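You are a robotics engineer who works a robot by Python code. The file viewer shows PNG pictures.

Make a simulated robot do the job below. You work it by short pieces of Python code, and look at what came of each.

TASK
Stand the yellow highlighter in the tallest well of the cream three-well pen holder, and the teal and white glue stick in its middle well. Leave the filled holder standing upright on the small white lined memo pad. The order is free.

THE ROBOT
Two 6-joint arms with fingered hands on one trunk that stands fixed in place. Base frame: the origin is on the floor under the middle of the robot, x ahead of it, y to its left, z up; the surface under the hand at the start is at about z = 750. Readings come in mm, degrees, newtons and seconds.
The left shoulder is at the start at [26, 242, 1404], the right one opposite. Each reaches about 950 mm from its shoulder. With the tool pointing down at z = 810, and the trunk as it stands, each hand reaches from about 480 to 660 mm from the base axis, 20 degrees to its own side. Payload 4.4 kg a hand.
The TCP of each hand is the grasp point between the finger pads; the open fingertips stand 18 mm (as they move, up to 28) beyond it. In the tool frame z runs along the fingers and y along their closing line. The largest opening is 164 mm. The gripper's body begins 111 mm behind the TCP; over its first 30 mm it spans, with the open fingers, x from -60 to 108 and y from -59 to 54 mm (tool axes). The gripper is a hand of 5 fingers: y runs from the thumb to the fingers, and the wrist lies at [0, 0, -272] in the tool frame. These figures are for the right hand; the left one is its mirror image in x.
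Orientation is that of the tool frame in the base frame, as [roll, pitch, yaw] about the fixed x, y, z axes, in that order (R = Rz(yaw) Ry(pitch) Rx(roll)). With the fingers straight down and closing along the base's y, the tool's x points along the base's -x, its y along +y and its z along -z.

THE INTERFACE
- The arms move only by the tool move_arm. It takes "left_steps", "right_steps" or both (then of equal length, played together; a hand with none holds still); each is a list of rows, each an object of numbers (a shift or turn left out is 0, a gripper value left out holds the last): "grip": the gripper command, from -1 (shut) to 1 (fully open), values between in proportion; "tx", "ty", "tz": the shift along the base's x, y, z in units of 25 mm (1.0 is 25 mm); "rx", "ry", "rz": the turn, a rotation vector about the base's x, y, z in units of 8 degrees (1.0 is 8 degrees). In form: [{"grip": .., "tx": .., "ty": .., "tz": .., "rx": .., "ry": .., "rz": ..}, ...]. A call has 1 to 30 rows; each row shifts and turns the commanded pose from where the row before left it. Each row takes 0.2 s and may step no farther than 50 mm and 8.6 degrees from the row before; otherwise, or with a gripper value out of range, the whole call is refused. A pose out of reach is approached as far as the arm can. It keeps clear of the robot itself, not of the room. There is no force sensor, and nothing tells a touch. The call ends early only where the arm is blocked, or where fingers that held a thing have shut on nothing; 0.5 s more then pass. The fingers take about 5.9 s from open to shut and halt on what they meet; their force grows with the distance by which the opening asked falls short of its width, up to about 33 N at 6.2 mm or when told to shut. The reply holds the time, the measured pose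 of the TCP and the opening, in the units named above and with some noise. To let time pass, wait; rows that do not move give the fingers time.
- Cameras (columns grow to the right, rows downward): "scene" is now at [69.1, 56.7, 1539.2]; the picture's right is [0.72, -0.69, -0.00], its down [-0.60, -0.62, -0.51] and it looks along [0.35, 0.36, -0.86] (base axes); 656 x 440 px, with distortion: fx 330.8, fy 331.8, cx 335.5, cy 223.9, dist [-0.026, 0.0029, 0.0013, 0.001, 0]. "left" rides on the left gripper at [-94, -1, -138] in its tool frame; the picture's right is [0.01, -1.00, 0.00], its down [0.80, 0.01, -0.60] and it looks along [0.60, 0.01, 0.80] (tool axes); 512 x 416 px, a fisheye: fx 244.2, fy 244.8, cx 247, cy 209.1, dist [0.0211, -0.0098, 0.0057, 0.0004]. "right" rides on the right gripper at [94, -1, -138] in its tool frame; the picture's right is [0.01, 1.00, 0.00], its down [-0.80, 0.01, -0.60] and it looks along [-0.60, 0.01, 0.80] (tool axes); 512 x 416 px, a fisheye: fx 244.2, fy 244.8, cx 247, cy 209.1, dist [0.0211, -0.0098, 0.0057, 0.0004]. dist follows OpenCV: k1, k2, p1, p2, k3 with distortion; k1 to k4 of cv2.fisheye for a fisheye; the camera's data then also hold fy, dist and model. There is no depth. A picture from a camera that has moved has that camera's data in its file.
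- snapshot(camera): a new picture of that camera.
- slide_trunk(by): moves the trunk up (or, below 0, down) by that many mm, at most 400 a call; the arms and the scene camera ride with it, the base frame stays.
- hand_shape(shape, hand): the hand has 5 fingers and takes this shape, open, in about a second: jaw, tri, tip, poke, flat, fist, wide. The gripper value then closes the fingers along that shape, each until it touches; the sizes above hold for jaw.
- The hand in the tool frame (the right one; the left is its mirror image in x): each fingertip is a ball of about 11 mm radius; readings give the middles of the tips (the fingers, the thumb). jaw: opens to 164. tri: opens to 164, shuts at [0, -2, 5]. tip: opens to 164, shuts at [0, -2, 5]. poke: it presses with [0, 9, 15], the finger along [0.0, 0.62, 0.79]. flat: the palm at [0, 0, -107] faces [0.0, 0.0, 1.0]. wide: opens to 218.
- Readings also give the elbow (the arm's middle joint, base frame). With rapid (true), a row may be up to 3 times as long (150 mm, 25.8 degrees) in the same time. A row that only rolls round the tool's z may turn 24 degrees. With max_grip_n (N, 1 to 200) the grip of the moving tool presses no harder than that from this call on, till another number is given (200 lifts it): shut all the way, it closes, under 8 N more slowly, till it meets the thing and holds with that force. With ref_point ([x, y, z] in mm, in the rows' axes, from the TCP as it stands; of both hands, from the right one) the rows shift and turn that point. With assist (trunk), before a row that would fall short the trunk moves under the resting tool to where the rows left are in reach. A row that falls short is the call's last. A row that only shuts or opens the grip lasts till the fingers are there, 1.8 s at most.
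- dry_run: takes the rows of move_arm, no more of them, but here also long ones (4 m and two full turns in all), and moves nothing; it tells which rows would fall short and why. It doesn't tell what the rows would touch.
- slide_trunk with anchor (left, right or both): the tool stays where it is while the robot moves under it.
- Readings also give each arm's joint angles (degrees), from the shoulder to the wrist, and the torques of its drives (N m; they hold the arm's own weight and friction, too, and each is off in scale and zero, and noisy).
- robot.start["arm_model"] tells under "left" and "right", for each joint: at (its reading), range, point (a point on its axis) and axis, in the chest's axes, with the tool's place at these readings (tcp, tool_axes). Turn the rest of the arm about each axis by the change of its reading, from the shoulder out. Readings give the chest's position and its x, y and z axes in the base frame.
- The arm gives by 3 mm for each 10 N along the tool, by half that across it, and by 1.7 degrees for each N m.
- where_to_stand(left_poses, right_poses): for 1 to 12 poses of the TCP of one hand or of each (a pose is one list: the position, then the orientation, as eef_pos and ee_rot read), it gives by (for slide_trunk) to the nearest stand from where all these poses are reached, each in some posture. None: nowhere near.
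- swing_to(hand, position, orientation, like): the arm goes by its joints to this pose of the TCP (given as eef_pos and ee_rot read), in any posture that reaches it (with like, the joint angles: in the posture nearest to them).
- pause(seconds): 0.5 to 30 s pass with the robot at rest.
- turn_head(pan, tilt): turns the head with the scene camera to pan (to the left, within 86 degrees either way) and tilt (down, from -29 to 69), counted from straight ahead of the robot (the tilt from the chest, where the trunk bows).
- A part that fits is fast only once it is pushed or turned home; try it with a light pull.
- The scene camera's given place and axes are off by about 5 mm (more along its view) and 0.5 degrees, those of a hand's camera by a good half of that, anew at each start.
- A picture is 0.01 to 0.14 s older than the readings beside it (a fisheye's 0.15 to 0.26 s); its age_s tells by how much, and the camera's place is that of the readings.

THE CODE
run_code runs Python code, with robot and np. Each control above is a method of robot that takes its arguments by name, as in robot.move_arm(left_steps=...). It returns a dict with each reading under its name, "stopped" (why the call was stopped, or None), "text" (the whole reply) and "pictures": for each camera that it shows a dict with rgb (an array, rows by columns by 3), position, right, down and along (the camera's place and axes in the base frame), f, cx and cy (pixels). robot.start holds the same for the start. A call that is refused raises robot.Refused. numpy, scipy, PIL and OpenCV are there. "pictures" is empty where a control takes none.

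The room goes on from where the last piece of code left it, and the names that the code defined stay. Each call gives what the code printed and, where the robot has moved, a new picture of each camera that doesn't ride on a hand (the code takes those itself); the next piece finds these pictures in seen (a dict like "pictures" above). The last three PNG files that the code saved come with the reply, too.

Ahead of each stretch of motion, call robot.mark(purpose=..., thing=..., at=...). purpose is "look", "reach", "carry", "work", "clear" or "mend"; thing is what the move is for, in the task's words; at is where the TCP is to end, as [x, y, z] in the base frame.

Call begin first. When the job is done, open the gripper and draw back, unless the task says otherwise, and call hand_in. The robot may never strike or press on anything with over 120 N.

Request:
begin()

```text
The code runs in /workdir/runs/start0.
clock: 0.0
left_eef_pos: [450.2, 538.2, 1040.6]
left_ee_rot: [-179.8, -0.1, 180.0]
left_grip_width: 164.0
left_shape: jaw
left_fingertips: [[-43.5, 92.4, 6.6], [-14.9, 92.6, 6.6], [13.9, 93.0, 6.2], [43.2, 93.1, 6.5], [-0.2, -96.5, 2.7]]
left_joint angles: [15.1, 60.4, 0.0, 92.5, 61.5, -105.3, 96.8]
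left_joint torques: [18.68, 10.76, 0.69, 5.54, -0.06, -0.05, -0.07]
left_elbow: [120.8, 544.7, 1248.9]
right_eef_pos: [667.7, 45.8, 1061.0]
right_ee_rot: [-179.9, -0.1, 180.0]
right_grip_width: 163.9
right_shape: jaw
right_fingertips: [[43.4, 92.7, 6.5], [13.6, 93.7, 7.0], [-14.0, 93.3, 6.4], [-42.9, 92.9, 7.4], [0.2, -95.5, 3.7]]
right_joint angles: [83.1, -8.0, 0.0, 13.5, 12.6, -89.6, -64.3]
right_joint torques: [30.73, 4.66, -0.89, 9.18, 0.48, 0.37, 0.03]
right_elbow: [364.4, -97.4, 1370.9]
trunk travel left (down, up): [-655.0, 87.0]
chest position: [9.6, 6.3, 1402.2]
chest axes: [[1.0, 0.0004, -0.0083], [-0.0004, 1.0, -0.0044], [0.0083, 0.0044, 1.0]]
head pan, tilt: [46.0, 59.2]
at 0 s; pictures: scene
```

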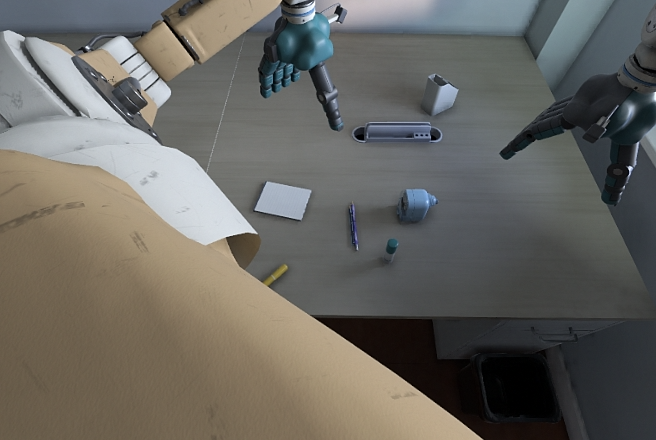

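```python
from PIL import Image
import cv2, json
print(robot.start.keys())
print(robot.start['arm_model'])
P={}
for c in ['scene','left','right']:
    r=robot.snapshot(camera=c)
    p=r['pictures'][c]; P[c]=p
    print(c,{k:v for k,v in p.items() if k!='rgb'})
    im=Image.fromarray(p['rgb']); im.resize((im.width*2,im.height*2),Image.LANCZOS).save(c+'.png')
print(r['text'])
```

```text
dict_keys(['stopped', 'text', 'clock', 'left_eef_pos', 'left_ee_rot', 'left_grip_width', 'left_shape', 'left_fingertips', 'left_joint angles', 'left_joint torques', 'left_elbow', 'right_eef_pos', 'right_ee_rot', 'right_grip_width', 'right_shape', 'right_fingertips', 'right_joint angles', 'right_joint torques', 'right_elbow', 'trunk travel left (down, up)', 'chest position', 'chest axes', 'head pan, tilt', 'pictures', 'arm_model'])
{'left': {'at': [15.1, 60.44, 0.0, 92.53, 61.5, -105.27, 96.78], 'range': [[-66.0, 170.0], [-23.0, 147.0], [0.0, 0.0], [2.0, 144.0], [-164.0, 164.0], [-115.0, 115.0], [-172.0, 172.0]], 'point': [[10.5, 164.3, 1.9], [16.0, 236.0, 2.9], [36.5, 327.7, -46.3], [114.0, 539.3, -153.4], [220.9, 553.7, -138.6], [432.7, 527.9, -77.5], [433.4, 528.2, -132.5]], 'axis': [[0.002, -0.954, -0.2997], [0.9638, -0.0781, 0.2551], [0.0, 0.0, 0.0], [0.1842, -0.4967, -0.8482], [-0.9543, 0.1161, -0.2753], [-0.1188, -0.9929, -0.0069], [-0.0132, -0.0054, 0.9999]], 'slides': [False, False, False, False, False, False, False], 'tcp': [436.3, 529.3, -349.4], 'tool_axes': [[-0.9999, 0.0009, -0.0132], [0.0008, 1.0, 0.0054], [0.0132, 0.0054, -0.9999]]}, 'right': {'at': [83.08, -8.05, 0.0, 13.55, 12.57, -89.56, -64.31], 'range': [[-66.0, 170.0], [-23.0, 147.0], [0.0, 0.0], [2.0, 144.0], [-164.0, 164.0], [-115.0, 115.0], [-172.0, 172.0]], 'point': [[10.5, -176.6, 0.4], [31.5, -243.1, 18.1], [126.9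, -203.2, -5.5], [353.1, -101.2, -31.2], [450.3, -61.9, -60.7], [650.3, 34.3, -59.2], [651.0, 34.7, -114.2]], 'axis': [[-0.002, -0.9566, 0.2913], [-0.1141, -0.2892, -0.9505], [0.0, 0.0, 0.0], [0.4218, -0.8803, 0.2172], [0.9012, 0.4334, 0.0064], [0.4334, -0.9012, -0.0004], [0.0125, 0.0065, -0.9999]], 'slides': [False, False, False, False, False, False, False], 'tcp': [653.7, 36.1, -331.2], 'tool_axes': [[-0.9999, 0.0002, -0.0125], [0.0001, 1.0, 0.0065], [0.0125, 0.0065, -0.9999]]}}
scene {'position': array([  69.1,   56.7, 1539.2]), 'right': array([ 0.7198, -0.6942, -0.0018]), 'down': array([-0.5997, -0.6205, -0.5053]), 'along': array([ 0.3497,  0.3648, -0.8629]), 'f': 330.8, 'cx': 335.5, 'cy': 223.9, 'fy': 331.8, 'dist': array([-0.026 ,  0.0029,  0.0013,  0.001 ,  0.    ]), 'model': 'radial', 'age_s': 0.046}
left {'position': array([ 543.4,  539.7, 1178.1]), 'right': array([-0.0121, -0.9999,  0.0042]), 'down': array([-0.7991,  0.0122,  0.6012]), 'along': array([-0.6012,  0.0039, -0.7991]), 'f': 244.2, 'cx': 247.0, 'cy': 209.1, 'fy': 244.8, 'dist': array([ 0.0211, -0.0098,  0.0057,  0.0004]), 'model': 'fisheye', 'age_s': 0.227}
right {'position': array([ 575. ,   44.8, 1197.1]), 'right': array([-0.012 ,  0.9999, -0.0013]), 'down': array([0.8016, 0.0104, 0.5978]), 'along': array([ 0.5978,  0.0062, -0.8016]), 'f': 244.2, 'cx': 247.0, 'cy': 209.1, 'fy': 244.8, 'dist': array([ 0.0211, -0.0098,  0.0057,  0.0004]), 'model': 'fisheye', 'age_s': 0.184}
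taken
at 0 s; pictures: scene.png, left.png, right.png
```

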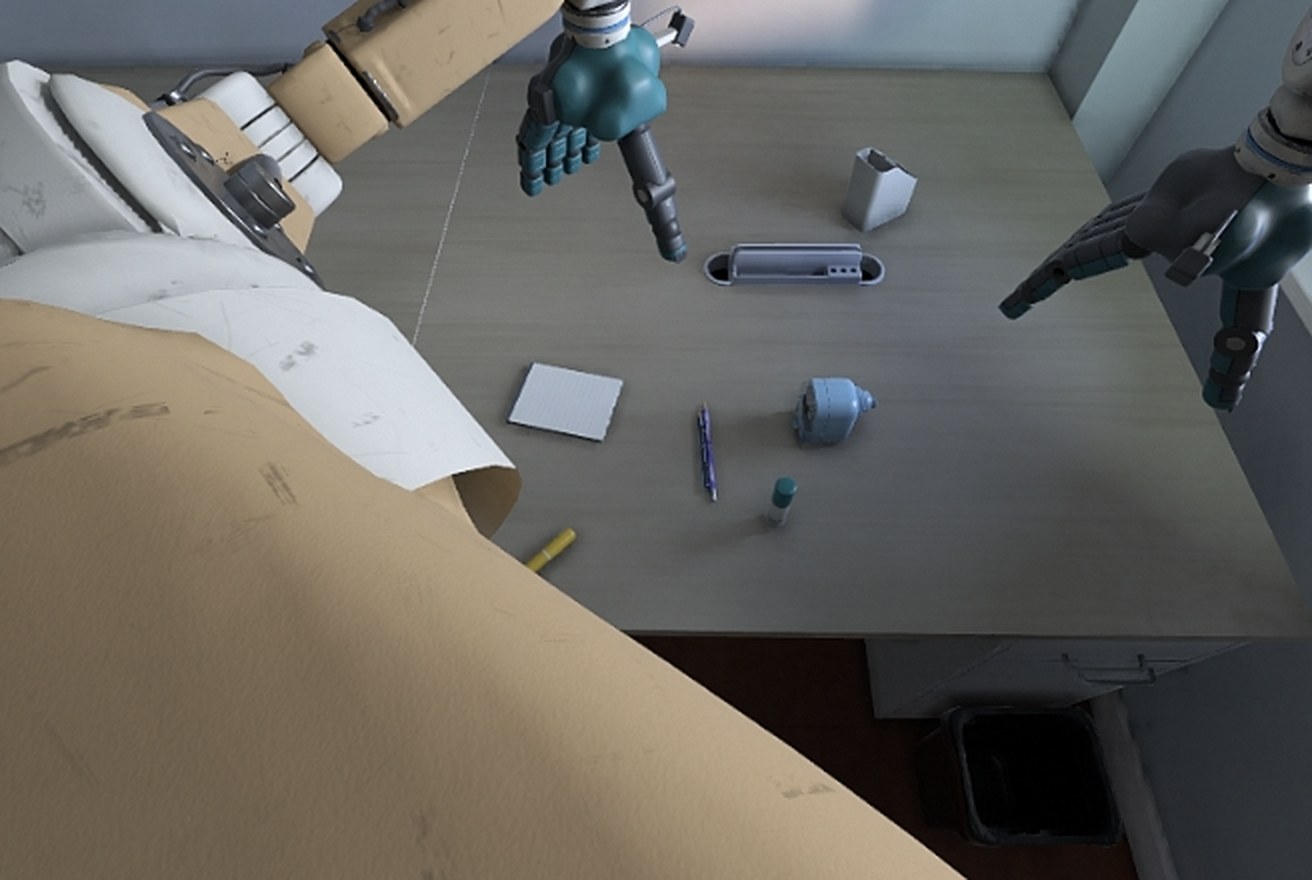

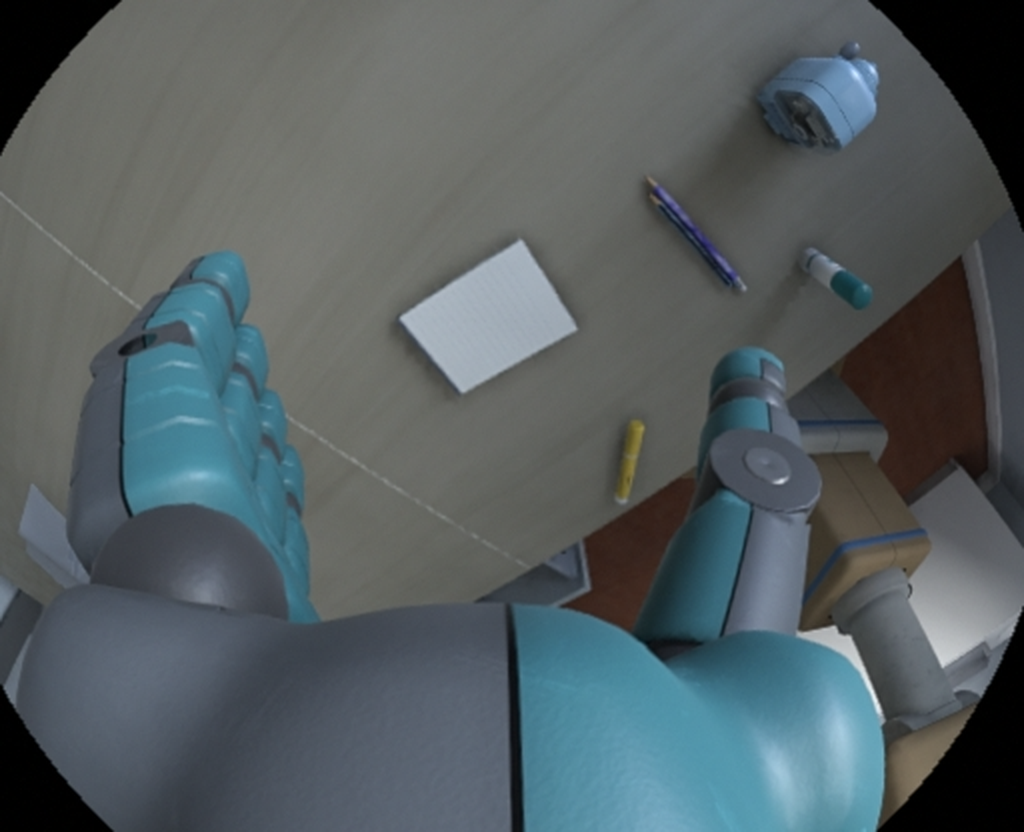

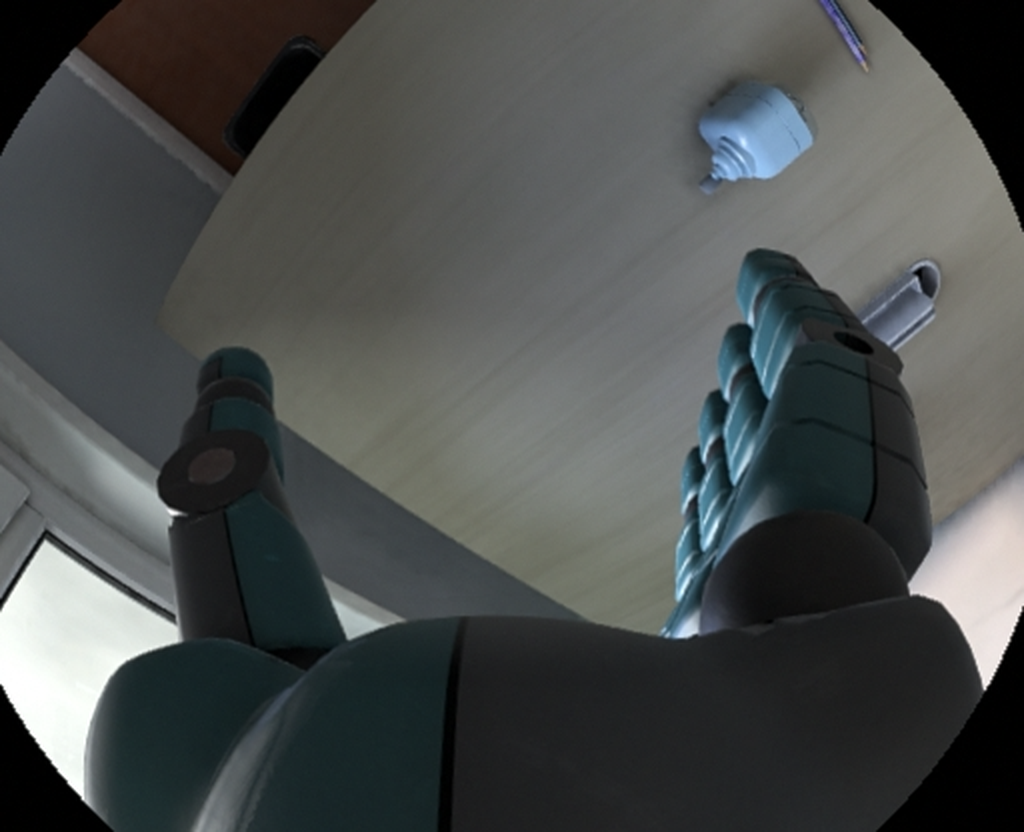

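```python
from scipy.spatial.transform import Rotation as Rot
from PIL import ImageDraw
np.set_printoptions(precision=1,suppress=True,linewidth=160)
def Kof(p): return np.array([[p['f'],0,p['cx']],[0,p['fy'],p['cy']],[0,0,1.]])
def Rof(p): return np.array([p['right'],p['down'],p['along']],float)
def ray(p,u,v):
    pt=np.array([[[u,v]]],float)
    if p['model']=='fisheye': n=cv2.fisheye.undistortPoints(pt,Kof(p),np.array(p['dist'],float))[0,0]
    else: n=cv2.undistortPoints(pt,Kof(p),np.array(p['dist'],float))[0,0]
    d=Rof(p).T@np.array([n[0],n[1],1]); return d/np.linalg.norm(d)
def onz(p,u,v,z=750):
    d=ray(p,u,v); o=np.array(p['position']); return o+d*(z-o[2])/d[2]
def proj(p,X):
    X=np.atleast_2d(np.array(X,float)); C=(X-p['position'])@Rof(p).T
    if p['model']=='fisheye':
        r=np.hypot(C[:,0],C[:,1]); th=np.arctan2(r,C[:,2]); k=p['dist']
        td=th*(1+k[0]*th**2+k[1]*th**4+k[2]*th**6+k[3]*th**8); s=td/np.maximum(r,1e-9)
        return np.c_[p['f']*s*C[:,0]+p['cx'],p['fy']*s*C[:,1]+p['cy']]
    return cv2.projectPoints(C,np.zeros(3),np.zeros(3),Kof(p),np.array(p['dist'],float))[0][:,0]
def tri(*obs):
    A=np.zeros((3,3));b=np.zeros(3);L=[]
    for p,u,v in obs:
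        d=ray(p,u,v);M=np.eye(3)-np.outer(d,d);A+=M;b+=M@p['position'];L.append((M,p['position']))
    X=np.linalg.solve(A,b); return X,[round(float(np.linalg.norm(M@(X-o))),1) for M,o in L]
def crop(p,u0,v0,u1,v1,s,name,gain=1.0,step=10,pts=None,lines=None):
    a=p['rgb'] if isinstance(p,dict) else p
    a=np.clip(a[v0:v1,u0:u1].astype(float)*gain,0,255).astype(np.uint8)
    im=Image.fromarray(a).resize(((u1-u0)*s,(v1-v0)*s),Image.BICUBIC); d=ImageDraw.Draw(im)
    f=lambda u,v:((u-u0+.5)*s,(v-v0+.5)*s)
    for u in range(-(-u0//step)*step,u1,step):
        x=(u-u0+.5)*s; d.line([x,0,x,8],fill='red'); d.text((x+2,8),str(u),fill='yellow')
    for v in range(-(-v0//step)*step,v1,step):
        y=(v-v0+.5)*s; d.line([0,y,8,y],fill='red'); d.text((10,y-5),str(v),fill='yellow')
    if pts is not None:
        for u,v in pts:
            x,y=f(u,v); d.ellipse([x-2,y-2,x+2,y+2],fill='red')
    if lines is not None:
        for L in lines: d.line([f(*q) for q in L],fill='red')
    if name: im.save(name)
    return im
def avg(c,n=8):
    ps=[robot.snapshot(camera=c)['pictures'][c] for i in range(n)]
    p=dict(ps[-1]); p['rgb']=np.mean([q['rgb'].astype(float) for q in ps],0)
    for k in ['position','right','down','along']: p[k]=np.mean([q[k] for q in ps],0)
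    return p
S0=avg('scene',12);L0=avg('left');R0=avg('right')
crop(S0,410,60,470,125,14,'a.png',1.3,5)
crop(S0,240,170,450,300,6,'b.png',1.3)
crop(L0,280,100,450,270,6,'c.png',1.3)
```

```text
at 0 s; pictures: a.png, b.png, c.png
```

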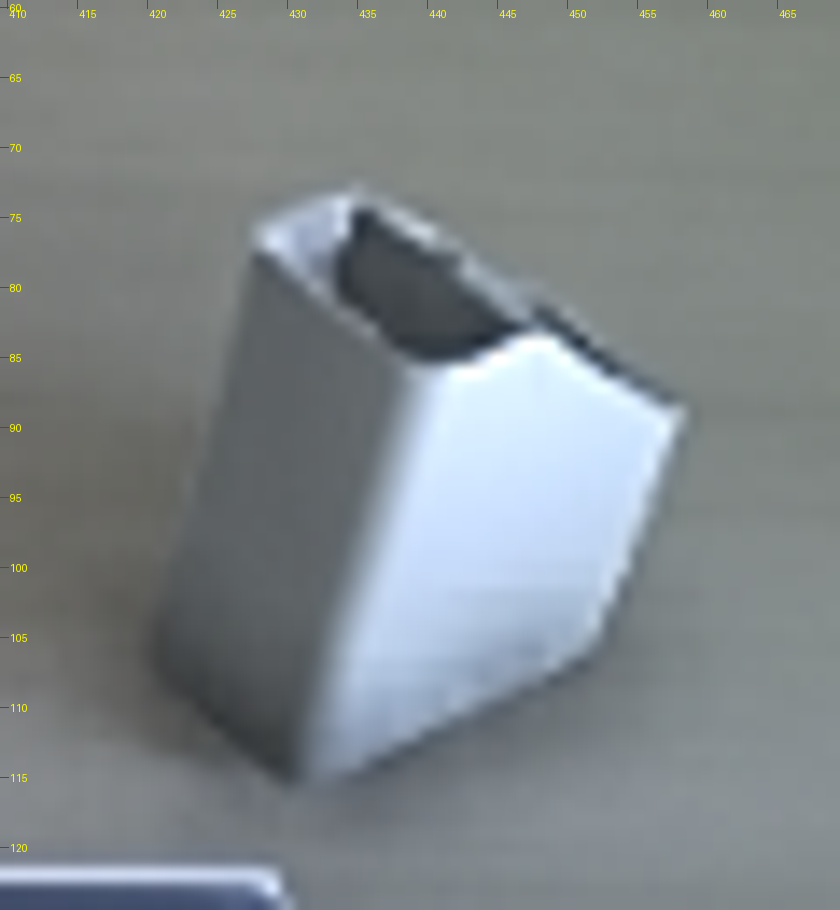

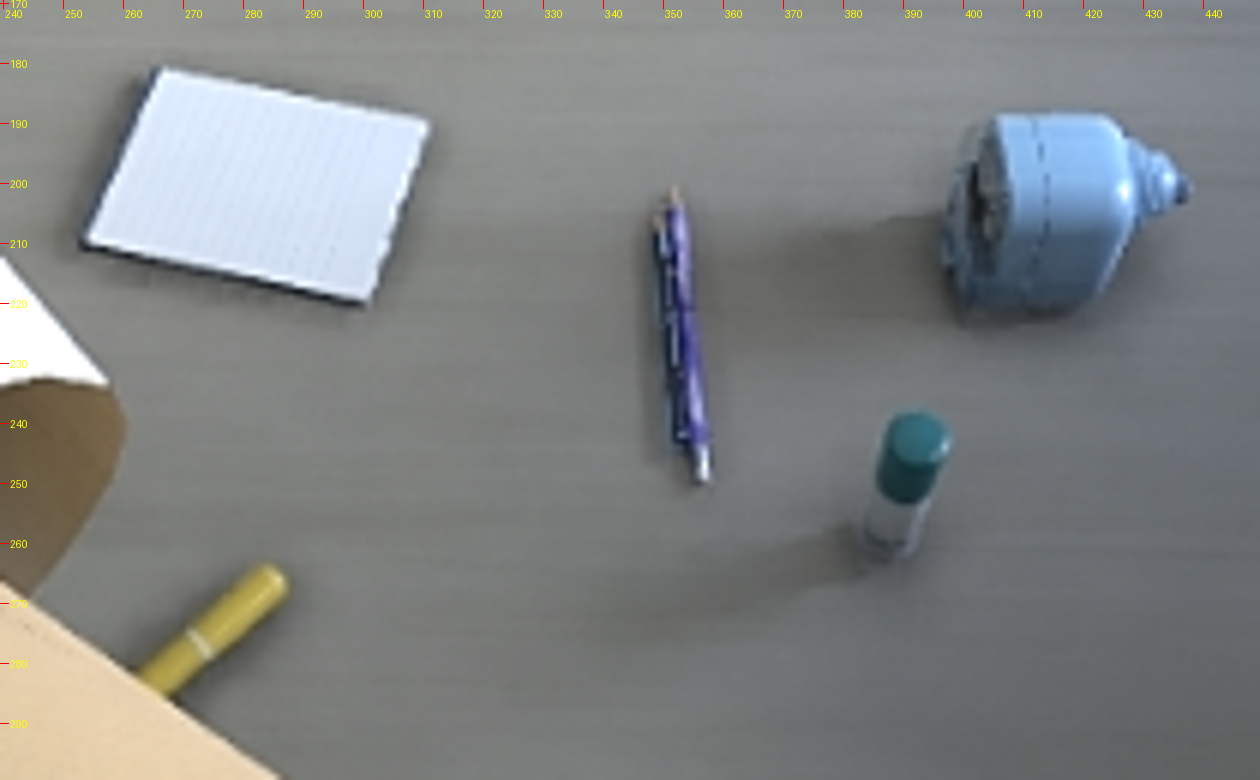

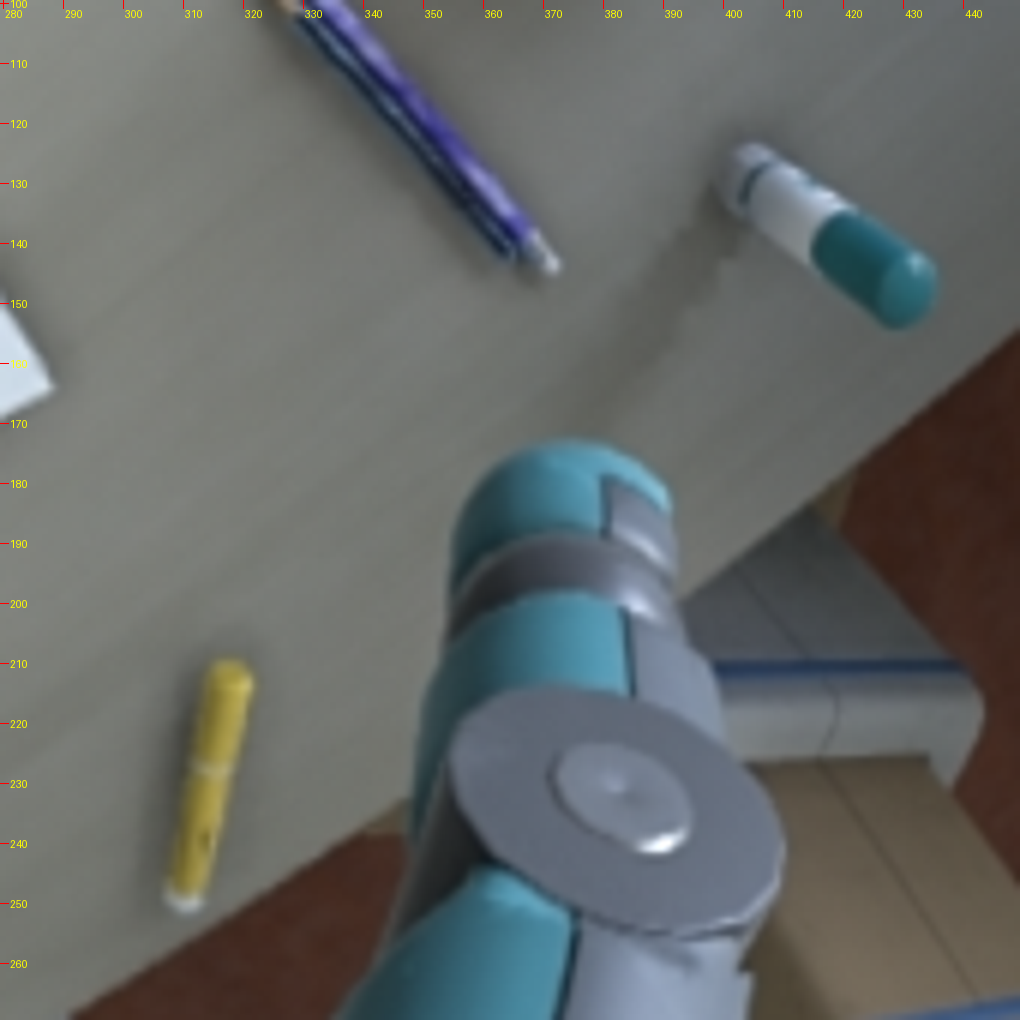

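```python
crop(L0,190,110,300,205,10,'a.png',1.2)
print('pad',tri((S0,266,180.7),(L0,199.3,159)),tri((S0,311.2,189.7),(L0,260.3,119.3)),tri((S0,301,219.7),(L0,288.7,164)),tri((S0,253.3,209.5),(L0,230.8,196.2)))
print('pen tips',tri((S0,352,200.3),(L0,323.3,88.3),(R0,434,35.5)),tri((S0,356.7,250),(L0,372.3,144.7)))
print('glue top',tri((S0,392.6,242.3),(L0,430.8,147.5)))
print('glue bot',onz(S0,387.5,259),onz(L0,404,129))
print('hl',tri((S0,286,265.5),(L0,318,210.5)),tri((S0,273,276.8),(L0,314.8,227.5)))
for z in (758,760): print(onz(L0,318,210.5,z),onz(L0,314.8,227.5,z),onz(L0,310,250,z))
print('holder',onz(S0,420,107),onz(S0,430.5,116),onz(S0,452,106))
print('edge',onz(S0,320,315.5),onz(S0,640,318.5),onz(S0,524,36),onz(S0,250,33))
print('socket',onz(S0,352,133),onz(S0,442,133),onz(S0,366,141),onz(S0,366,122))
print('sharp',onz(S0,400,220),onz(S0,420,220),tri((S0,436,200),(L0,425,25),(R0,354,92)))
# top-down map
xs=np.arange(1200,-200,-1.5);ys=np.arange(1000,-400,-1.5)
G=np.array([[x,y,750] for x in xs for y in ys]);uv=proj(S0,G).astype(np.float32).reshape(len(xs),len(ys),2)
m=cv2.remap(np.clip(S0['rgb']*1.3,0,255).astype(np.uint8),uv[...,0],uv[...,1],cv2.INTER_CUBIC)
im=Image.fromarray(m);d=ImageDraw.Draw(im)
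for x in range(-100,1200,100):
    d.line([0,(1200-x)/1.5,1000,(1200-x)/1.5],fill=(90,90,140));d.text((0,(1200-x)/1.5),'x%d'%x,fill='yellow')
for y in range(-300,1000,100):
    d.line([(1000-y)/1.5,0,(1000-y)/1.5,1000],fill=(90,90,140));d.text(((1000-y)/1.5,0),'y%d'%y,fill='yellow')
im.save('b.png')
```

```text
pad (array([343.1, 635.7, 754. ]), [4.3, 4.3]) (array([418.9, 518.7, 753.6]), [3.8, 3.8]) (array([329.9, 461.9, 753.9]), [3.5, 3.5]) (array([254.7, 579.3, 753.9]), [5.0, 5.0])
pen tips (array([479.7, 409.5, 752. ]), [4.6, 3.8, 1.0]) (array([376.8, 291.1, 751.1]), [4.3, 4.3])
glue top (array([417.8, 219.4, 841.6]), [4.1, 4.1])
glue bot [413.  220.3 750. ] [420.7 218.6 750. ]
hl (array([213.3, 385. , 752.7]), [4.6, 4.6]) (array([168. , 384.2, 756.9]), [2.3, 2.3])
[221.  383.8 758. ] [170.9 383.1 758. ] [ 94.5 382.5 758. ]
[222.6 384.6 760. ] [172.7 383.8 760. ] [ 96.7 383.3 760. ]
holder [930.6 525.7 750. ] [920.9 472.2 750. ] [1016.5  451.   750. ]
edge [187.3 234.6 750. ] [ 733.7 -307.2  750. ] [1601.8  499.   750. ] [ 778.8 1319.3  750. ]
socket [669.  602.3 750. ] [883.7 395.9 750. ] [676.1 545.5 750. ] [739.8 605.6 750. ]
sharp [526.8 274.6 750. ] [566.9 235.9 750. ] (array([630.4, 234.8, 780.9]), [3.8, 1.7, 3.4])
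at 0 s; pictures: a.png, b.png
```

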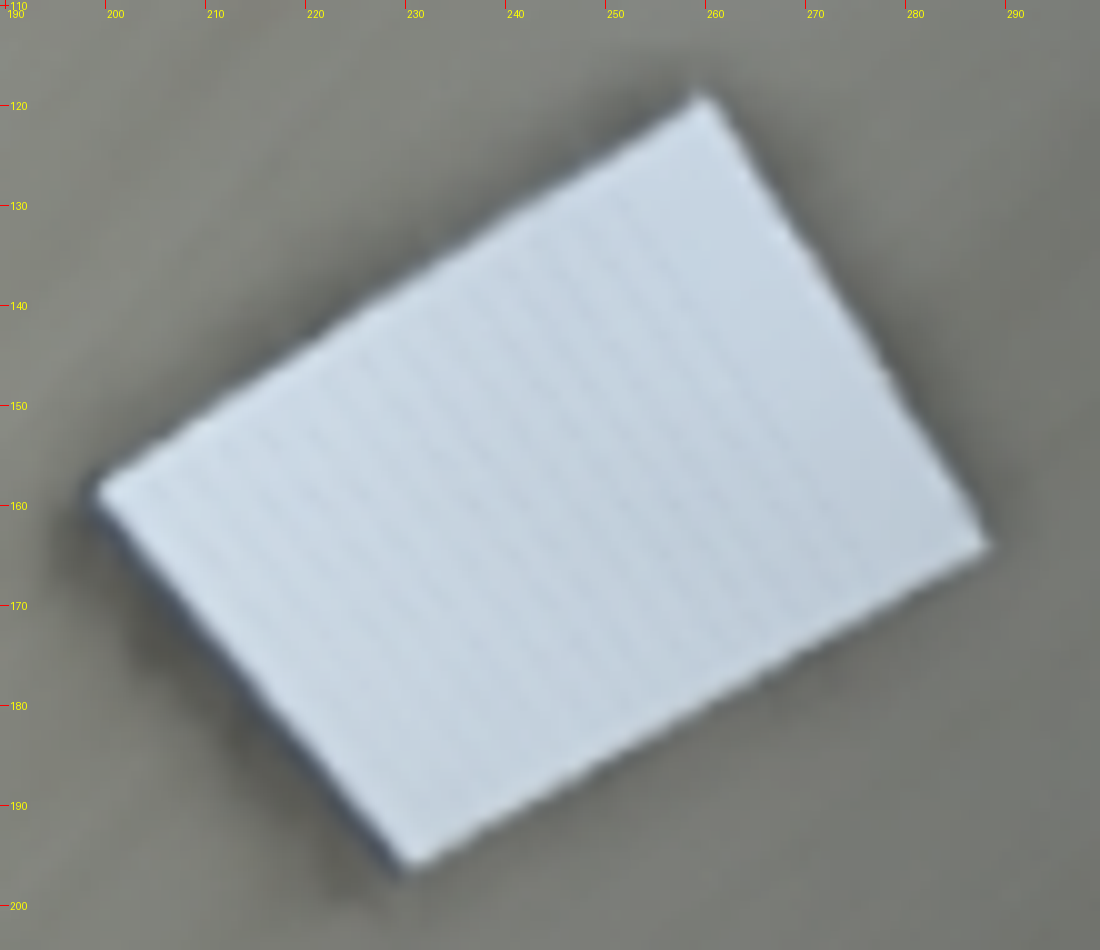

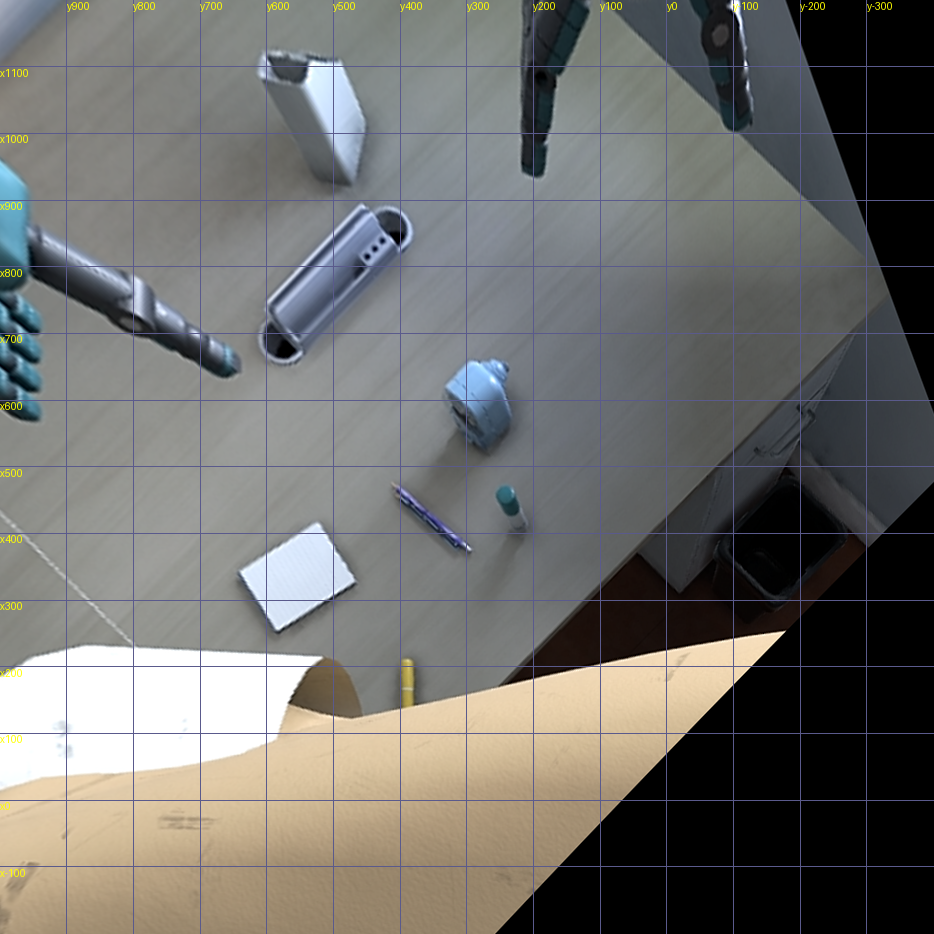

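```python
def onvert(p,u,v,xy):
    d=ray(p,u,v);o=p['position'];t=((np.array(xy)-o[:2])@d[:2])/(d[:2]@d[:2]);return o+t*d
print(onvert(S0,427.5,76.5,(930.6,525.7)),onvert(S0,439,86,(920.9,472.2)),onvert(S0,458.3,89,(1016.5,451)))
print(onz(S0,448,83,875),onz(S0,435,72.7,875))
AM=robot.start['arm_model']
def fk(side,q,chest=None,full=False):
    m=AM[side];T=np.eye(4);pts=[]
    for i in range(7):
        pts.append(T[:3,:3]@np.array(m['point'][i])+T[:3,3])
        a=np.array(m['axis'][i])
        if not a.any(): continue
        a=a/np.linalg.norm(a);R=Rot.from_rotvec(a*np.radians(q[i]-m['at'][i])).as_matrix();p=np.array(m['point'][i])
        A=np.eye(4);A[:3,:3]=R;A[:3,3]=p-R@p;T=T@A
    pos=T[:3,:3]@np.array(m['tcp'])+T[:3,3];R=T[:3,:3]@np.array(m['tool_axes']).T
    if chest is not None:
        c,C=chest;pos=c+C@pos;R=C@R;pts=[c+C@x for x in pts]
    return (pos,R,np.array(pts)) if full else (pos,R)
def chest_of(r): return np.array(r['chest position']),np.array(r['chest axes']).T
CH0=chest_of(robot.start)
print(fk('left',robot.start['left_joint angles'],CH0,True))
def Rzy(z,y):
    z=np.array(z,float);z/=np.linalg.norm(z);y=np.array(y,float);y-=z*(y@z);y/=np.linalg.norm(y);return np.c_[np.cross(y,z),y,z]
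def rpy(R): return [float(a) for a in Rot.from_matrix(R).as_euler('xyz',degrees=True)]
def Rm(e): return Rot.from_euler('xyz',e,degrees=True).as_matrix()
def Rap(az,pit,roll=0):
    # tool z heading az, pitched down by pit; y horizontal to the left of heading at roll 0
    a,p=np.radians([az,pit]);R=Rzy([np.cos(a)*np.cos(p),np.sin(a)*np.cos(p),-np.sin(p)],[-np.sin(a),np.cos(a),0])
    return R@Rot.from_euler('z',roll,degrees=True).as_matrix()
for roll in (0,180):
  for pit in (0,15,30,45,60,90):
    R=Rap(-12,pit,roll)
    try:
        r=robot.where_to_stand(left_poses=[[955,492,830]+rpy(R)]);print(roll,pit,r['text'])
    except Exception as e: print(e)
```

```text
[929.7 527.4 870.6] [919.9 474.2 869.3] [1016.6  450.8  820.3]
[945. 460. 875.] [956.9 519.6 875. ]
(array([ 442.6,  534.1, 1046.5]), array([[-1., -0.,  0.],
       [-0.,  1.,  0.],
       [-0.,  0., -1.]]), array([[  20.1,  170.6, 1403.3],
       [  25.5,  242.3, 1403.9],
       [  45.6,  333.8, 1354.1],
       [ 122.2,  544.8, 1245.3],
       [ 229.2,  559.4, 1259.1],
       [ 441.5,  534.1, 1318.5],
       [ 441.7,  534.1, 1263.5]]))
solution.py:74: UserWarning: Gimbal lock detected. Setting third angle to zero since it is not possible to uniquely determine all angles.
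0 0 by: -600.0
0 15 by: None
0 30 by: None
0 45 by: None
0 60 by: None
0 90 by: None
180 0 by: -600.0
180 15 by: None
180 30 by: None
180 45 by: None
180 60 by: None
180 90 by: None
at 0 s; pictures: scene
```

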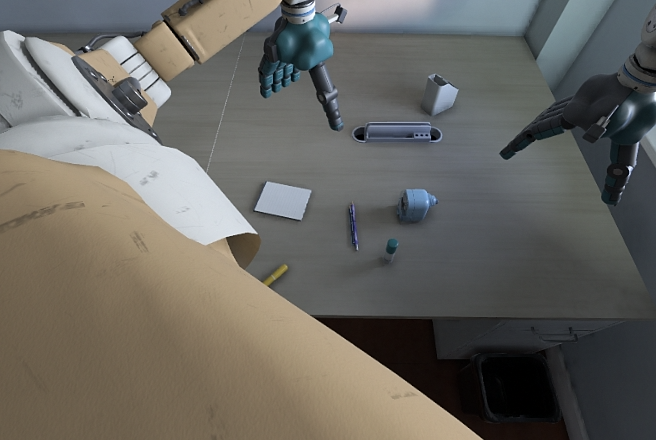

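```python
import warnings; warnings.filterwarnings('ignore')
crop(L0,0,220,80,340,8,'a.png',1.4)
print(onz(L0,17,243),onz(L0,10,268),onz(L0,38,293))
def wts(pos,R,side='left'):
    r=robot.where_to_stand(**{side+'_poses':[[float(a) for a in pos]+rpy(R)]});return r.get('by',r['text'])
for az in (15,):
  for pit in (0,10,20,30,45,60,90):
    out=[]
    for dist in (700,750,800,850,900,930,960,990,1020,1050,1100):
        pos=[26+dist*np.cos(np.radians(15)),242+dist*np.sin(np.radians(15)),830]
        out.append((dist,wts(pos,Rap(az,pit,0))))
    print(az,pit,out)
```

```text
[  79.2 1385.6  750. ] [ -91.8 1607.2  750. ] [-258.1 1534.3  750. ]
15 0 [(700, -300.0), (750, -300.0), (800, -400.0), (850, -500.0), (900, -600.0), (930, -600.0), (960, -600.0), (990, -600.0), (1020, None), (1050, None), (1100, None)]
15 10 [(700, -200.0), (750, -300.0), (800, -400.0), (850, -500.0), (900, -600.0), (930, -600.0), (960, -600.0), (990, -600.0), (1020, None), (1050, None), (1100, None)]
15 20 [(700, -200.0), (750, -300.0), (800, -400.0), (850, -500.0), (900, -600.0), (930, -600.0), (960, -600.0), (990, None), (1020, None), (1050, None), (1100, None)]
15 30 [(700, -200.0), (750, -300.0), (800, -400.0), (850, -600.0), (900, -600.0), (930, -600.0), (960, None), (990, None), (1020, None), (1050, None), (1100, None)]
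15 45 [(700, -200.0), (750, -300.0), (800, -500.0), (850, -500.0), (900, None), (930, None), (960, None), (990, None), (1020, None), (1050, None), (1100, None)]
15 60 [(700, -300.0), (750, -400.0), (800, -500.0), (850, None), (900, None), (930, None), (960, None), (990, None), (1020, None), (1050, None), (1100, None)]
15 90 [(700, None), (750, None), (800, None), (850, None), (900, None), (930, None), (960, None), (990, None), (1020, None), (1050, None), (1100, None)]
at 0 s; pictures: scene, a.png
```

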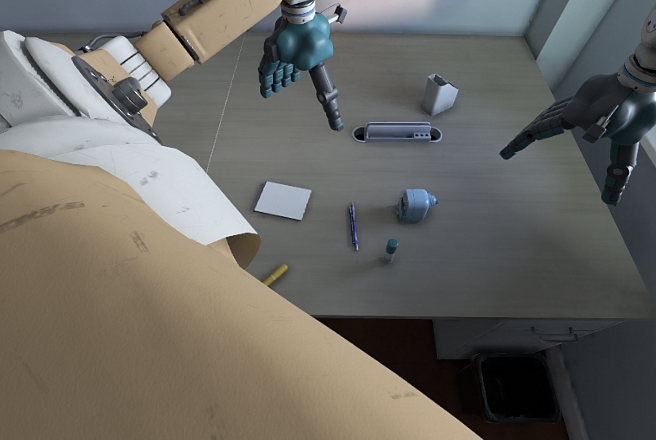

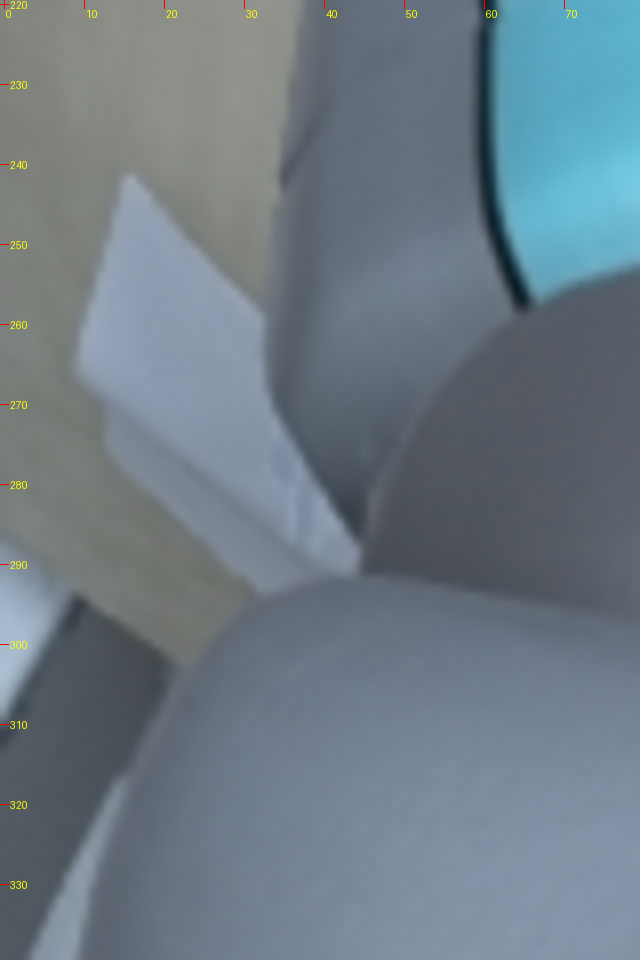

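```python
import time
t0=time.time()
def q_wr(dist,zw,az=15,pit=20):
    R=Rap(az,pit,0);W=np.array([26+dist*np.cos(np.radians(az)),242+dist*np.sin(np.radians(az)),zw])
    b=wts(W+272*R[:,2],R);return -9999 if b is None else b
res={}
for k in (0,-200,-400,-500,-600):
    pts=[]
    for dz in (-100,-250,-400):
        zw=1404+k+dz;lo,hi=350,900
        for i in range(8):
            mid=(lo+hi)/2
            if q_wr(mid,zw)>=k-1: lo=mid
            else: hi=mid
        pts.append(((lo+hi)/2,zw))
    p=np.array(pts);A=np.c_[2*p,np.ones(3)];s=np.linalg.solve(A,(p**2).sum(1));print(k,pts,s[:2],np.sqrt(s[2]+s[0]**2+s[1]**2),time.time()-t0)
    if time.time()-t0>100: break
```

```text
0 [(542.28515625, 1304), (492.87109375, 1154), (381.15234375, 1004)] [  12.  1395.6] 538.1449503321082 2.9651365280151367
-200 [(550.87890625, 1104), (501.46484375, 954), (389.74609375, 804)] [  20.6 1195.6] 538.1449503321059 5.942998647689819
-400 [(583.10546875, 904), (533.69140625, 754), (421.97265625, 604)] [ 52.8 995.6] 538.1449503321099 8.85230302810669
-500 [(608.88671875, 804), (559.47265625, 654), (452.05078125, 504)] [ 51.1 904.6] 566.806253639217 11.844363689422607
-600 [(737.79296875, 704), (699.12109375, 554), (615.33203125, 404)] [106.  786.9] 637.1653962540123 14.784132242202759
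at 0 s; pictures: scene
```

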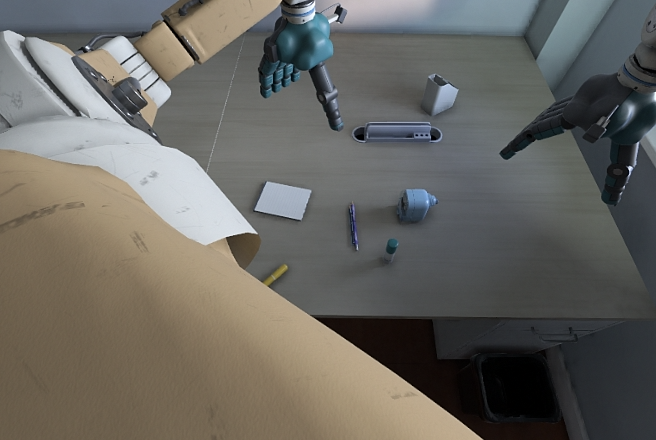

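```python
from scipy.optimize import least_squares
print('wall',onz(S0,545,352,0),onz(S0,567,439,0),'bin',onz(S0,478,354,300),onz(S0,560,420,300),onz(S0,486,420,300),'drawers',onz(S0,437,358,0),onz(S0,432,320,720))
IDX=[0,1,3,4,5,6]
def ik(side,pos,R,chest,q0):
    rg=np.array(AM[side]['range'])[IDX]
    def f(x):
        q=np.zeros(7);q[IDX]=x;p,Rr=fk(side,q,chest)
        return np.r_[p-pos,300*Rot.from_matrix(Rr@R.T).as_rotvec()]
    x0=np.clip(np.array(q0,float)[IDX],rg[:,0]+.01,rg[:,1]-.01)
    s=least_squares(f,x0,bounds=(rg[:,0],rg[:,1]),max_nfev=60);q=np.zeros(7);q[IDX]=s.x
    return q,np.linalg.norm(s.fun)
def chest_at(k): return (CH0[0]+[0.000265*k*k,0,k],CH0[1])
qL=np.array(robot.start['left_joint angles']);qR=np.array(robot.start['right_joint angles'])
def show(side,name,pos,R,k,q0):
    ch=chest_at(k) if np.isscalar(k) else k
    q,e=ik(side,np.array(pos,float),R,ch,q0);p,_,pts=fk(side,q,ch,True)
    print(name,k if np.isscalar(k) else '',q,'err %.1f'%e,'elbow',pts[3],'wrist',pts[5]);return q
for k in (-400,-450,-480,-520):
    for az,pit in ((-12,15),(-12,8),(-5,15)):
        show('left','grasp %d %d'%(az,pit),[950,494,830],Rap(az,pit),k,[80,20,0,30,0,-30,90])
for k in (0,-150,-300,-400):
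    for az in (-12,-40,-57,32):
        show('left','pad %d'%az,[338-23*np.cos(np.radians(az)),549-23*np.sin(np.radians(az)),835],Rap(az,15),k,qL)
for k in (0,-100,-200):
    show('left','hl',[195,384,772],Rap(0,90),k,qL)
    show('left','glue',[419,219,840],Rap(0,90),k,qL)
    show('left','glue ins',[338,549,900],Rap(0,90),k,qL)
    for az in (-40,0,30): show('left','hl ins %d'%az,[320,575,905],Rap(az,0),k,qL)
```

```text
wall [ 905.6 -409.5   -0. ] [ 669.3 -635.9    0. ] bin [ 564.8 -153.9  300. ] [ 585.1 -459.3  300. ] [ 412.  -288.6  300. ] drawers [541.7 -88.6   0. ] [382.2  41.8 720. ]
grasp -12 15 -400 [ 66.7  39.1   0.   10.1  95.9 -36.2  12.2] err 10.5 elbow [395.3 395.2 957.1] wrist [684.  540.2 901.6]
grasp -12 8 -400 [ 64.1  38.4   0.   10.1 111.9 -35.2  -1.5] err 11.5 elbow [391.5 395.6 940.6] wrist [677.  540.8 870.8]
grasp -5 15 -400 [ 60.   37.7   0.   24.9  79.8 -29.   33.9] err 0.0 elbow [383.  398.8 916.7] wrist [688.3 517.  900.4]
grasp -12 15 -450 [ 63.5  41.8   0.   23.3  84.9 -39.3  28.8] err 0.0 elbow [394.3 413.9 897. ] wrist [693.1 548.7 900.4]
grasp -12 8 -450 [ 60.   41.1   0.   24.7  99.  -35.4  17.3] err 0.0 elbow [387.5 416.2 876.5] wrist [686.6 550.1 867.8]
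grasp -5 15 -450 [ 56.3  40.4   0.   39.4  65.7 -33.9  53.4] err 0.0 elbow [378.8 418.7 855.5] wrist [688.3 517.  900.4]
grasp -12 15 -480 [ 61.   43.5   0.   32.6  78.6 -41.3  39.3] err 0.0 elbow [391.8 426.6 858.4] wrist [693.1 548.7 900.4]
grasp -12 8 -480 [ 57.2  42.9   0.   34.6  90.7 -35.7  29.9] err 0.0 elbow [383.2 429.7 837. ] wrist [686.6 550.1 867.8]
grasp -5 15 -480 [ 55.8  42.1   0.   44.8  61.5 -37.1  60.1] err 0.0 elbow [381.3 427.8 828. ] wrist [688.3 517.  900.4]
grasp -12 15 -520 [ 60.1  45.7   0.   40.2  73.6 -44.4  48.4] err 0.0 elbow [394.7 438.7 820.6] wrist [693.1 548.7 900.4]
grasp -12 8 -520 [ 55.9  45.3   0.   42.7  83.3 -37.6  41.5] err 0.0 elbow [384.7 443.2 798.1] wrist [686.6 550.1 867.8]
grasp -5 15 -520 [ 56.1  44.3   0.   50.3  58.  -41.4  66.6] err 0.0 elbow [387.6 438.3 796.3] wrist [688.3 517.  900.4]
pad -12 0 [-25.5  38.9   0.   59.3 -12.1  50.3 133.2] err 0.0 elbow [-103.   458.5 1148.1] wrist [ 58.6 608.4 905.4]
pad -40 0 [  3.5  44.4   0.   10.1 139.6 -92.4 -47.7] err 16.9 elbow [  71.   489.4 1153.1] wrist [115.1 717.6 921.9]
pad -57 0 [  8.2  47.5   0.   10.1 126.  -98.3 -48.9] err 55.2 elbow [  96.4  501.2 1171.7] wrist [162.4 740.4 957.5]
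pad 32 0 [-33.8  18.8   0.  102.5 -55.  -26.3 172. ] err 62.9 elbow [-163.4  343.  1113. ] wrist [129.1 385.6 971.2]
pad -12 -150 [-46.6  59.4   0.   93.1  17.8  35.4 123.2] err 0.0 elbow [-158.8  527.4 1137. ] wrist [ 58.6 608.4 905.4]
pad -40 -150 [-26.8  61.    0.   63.2 162.1 -71.6 -32.2] err 0.0 elbow [ -71.4  547.1 1096.8] wrist [119.2 732.7 905.3]
pad -57 -150 [ -4.3  58.3   0.   35.5 141.  -99.8 -32.6] err 0.0 elbow [  35.   543.8 1065.8] wrist [182.5 788.6 905.3]
pad 32 -150 [-42.8  27.    0.  123.3 -50.1 -35.8 172. ] err 24.6 elbow [-203.   380.  1012.4] wrist [112.2 380.6 922.1]
pad -12 -300 [-66.   86.9   0.  103.8  59.   53.7 100.9] err 46.4 elbow [ -75.1  578.7 1139. ] wrist [ 71.6 621.3 848.9]
pad -40 -300 [-21.4  73.3   0.   56.1 164.  -87.7 -22.9] err 83.5 elbow [  -7.6  580.  1005.1] wrist [186.  804.  864.1]
pad -57 -300 [-22.4  77.    0.   58.7 164.  -93.5 -25.4] err 21.2 elbow [  -3.8  586.1 1026.9] wrist [201.2 804.7 894. ]
pad 32 -300 [-48.4  42.7   0.  144.  -43.  -56.9 172. ] err 38.8 elbow [-190.4  455.4  930.9] wrist [119.5 358.6 885.1]
pad -12 -400 [-66.   89.7   0.   97.8  56.8  66.9 107.6] err 121.4 elbow [ -41.5  582.1 1047. ] wrist [ 95.  657.7 758.7]
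pad -40 -400 [ -12.8   80.8    0.    42.7  164.  -104.4  -15.4] err 129.4 elbow [ 52.6 592.4 944.5] wrist [220.2 862.2 863.3]
pad -57 -400 [ -14.3   83.2    0.    48.5  164.  -107.7  -18.3] err 68.7 elbow [ 51.3 594.5 959.1] wrist [243.9 847.8 880.6]
pad 32 -400 [-44.9  42.6   0.  144.  -49.9 -60.1 172. ] err 107.0 elbow [-156.6  458.8  817.2] wrist [153.8 356.9 789.8]
hl 0 [-27.7  23.7   0.  112.4  23.  -83.9  90.7] err 0.0 elbow [-126.7  375.9 1106.7] wrist [ 195.   384.1 1043.9]
glue 0 [   7.4   -1.5    0.    98.2   -1.5 -105.2   92. ] err 0.0 elbow [  96.1  231.  1056.3] wrist [ 419.   219.1 1111.9]
glue ins 0 [ -7.4  57.2   0.   96.2  56.9 -86.2  93. ] err 0.0 elbow [  12.5  540.3 1210.3] wrist [ 338.   549.1 1171.9]
hl ins -40 0 [   2.5   45.6    0.    10.1  150.8 -103.6  -45.4] err 25.9 elbow [  64.6  494.7 1157.3] wrist [103.2 727.8 930. ]
hl ins 0 0 [-29.4  36.6   0.   66.4  12.   52.3 116.9] err 0.0 elbow [-127.8  444.4 1148.8] wrist [ 48.1 575.1 905. ]
hl ins 30 0 [-35.1  23.1   0.  111.1 -57.7 -32.9 172. ] err 115.1 elbow [-169.5  366.4 1125.9] wrist [ 139.4  390.  1018.7]
hl -100 [-29.8  37.    0.  128.9  34.  -93.2 103.9] err 0.0 elbow [-126.8  446.1 1051.1] wrist [ 195.   384.1 1043.9]
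glue -100 [   8.3   -2.2    0.   111.3   -2.6 -115.    91.5] err 31.1 elbow [103.9 226.7 957.5] wrist [ 404.   217.  1089.3]
glue ins -100 [-10.6  76.    0.  105.4  74.2 -83.8 101.8] err 0.0 elbow [  15.3  586.4 1215.8] wrist [ 338.   549.1 1171.9]
hl ins -40 -100 [-14.1  54.    0.   41.7 164.  -92.4 -35.3] err 4.7 elbow [ -21.8  528.  1096.8] wrist [114.9 753.8 902.3]
hl ins 0 -100 [-42.5  48.4   0.   89.8  31.1  42.8 107.3] err 0.0 elbow [-173.6  488.1 1130.3] wrist [ 48.1 575.1 905. ]
hl ins 30 -100 [-38.9  26.7   0.  123.  -57.2 -39.7 172. ] err 89.6 elbow [-186.3  382.8 1047.6] wrist [133.7 378.5 976.5]
hl -200 [-32.4  68.    0.  142.4  54.5 -84.8 128.1] err 0.0 elbow [ -75.   563.9 1091.3] wrist [ 195.   384.1 1043.9]
glue -200 [   9.2   28.7    0.   124.5   45.9 -115.   117.6] err 91.5 elbow [119.5 409.4 902.1] wrist [ 377.7  320.2 1083.4]
glue ins -200 [-23.5 110.6   0.  108.  104.  -63.1 101.6] err 9.7 elbow [  58.8  577.3 1315.7] wrist [ 350.2  547.8 1168.5]
hl ins -40 -200 [  -9.7   61.3    0.    37.6  164.  -101.5  -28.7] err 59.3 elbow [  14.3  553.2 1032.4] wrist [152.6 804.6 873.8]
hl ins 0 -200 [-58.   69.4   0.  106.5  62.6  49.1  89.9] err 0.0 elbow [-154.9  548.2 1161. ] wrist [ 48.1 575.1 905. ]
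hl ins 30 -200 [-42.3  32.9   0.  134.8 -55.6 -49.  172. ] err 76.7 elbow [-190.2  412.9  976.7] wrist [131.9 365.7 938.4]
at 0 s; pictures: none, as the robot has not moved
```

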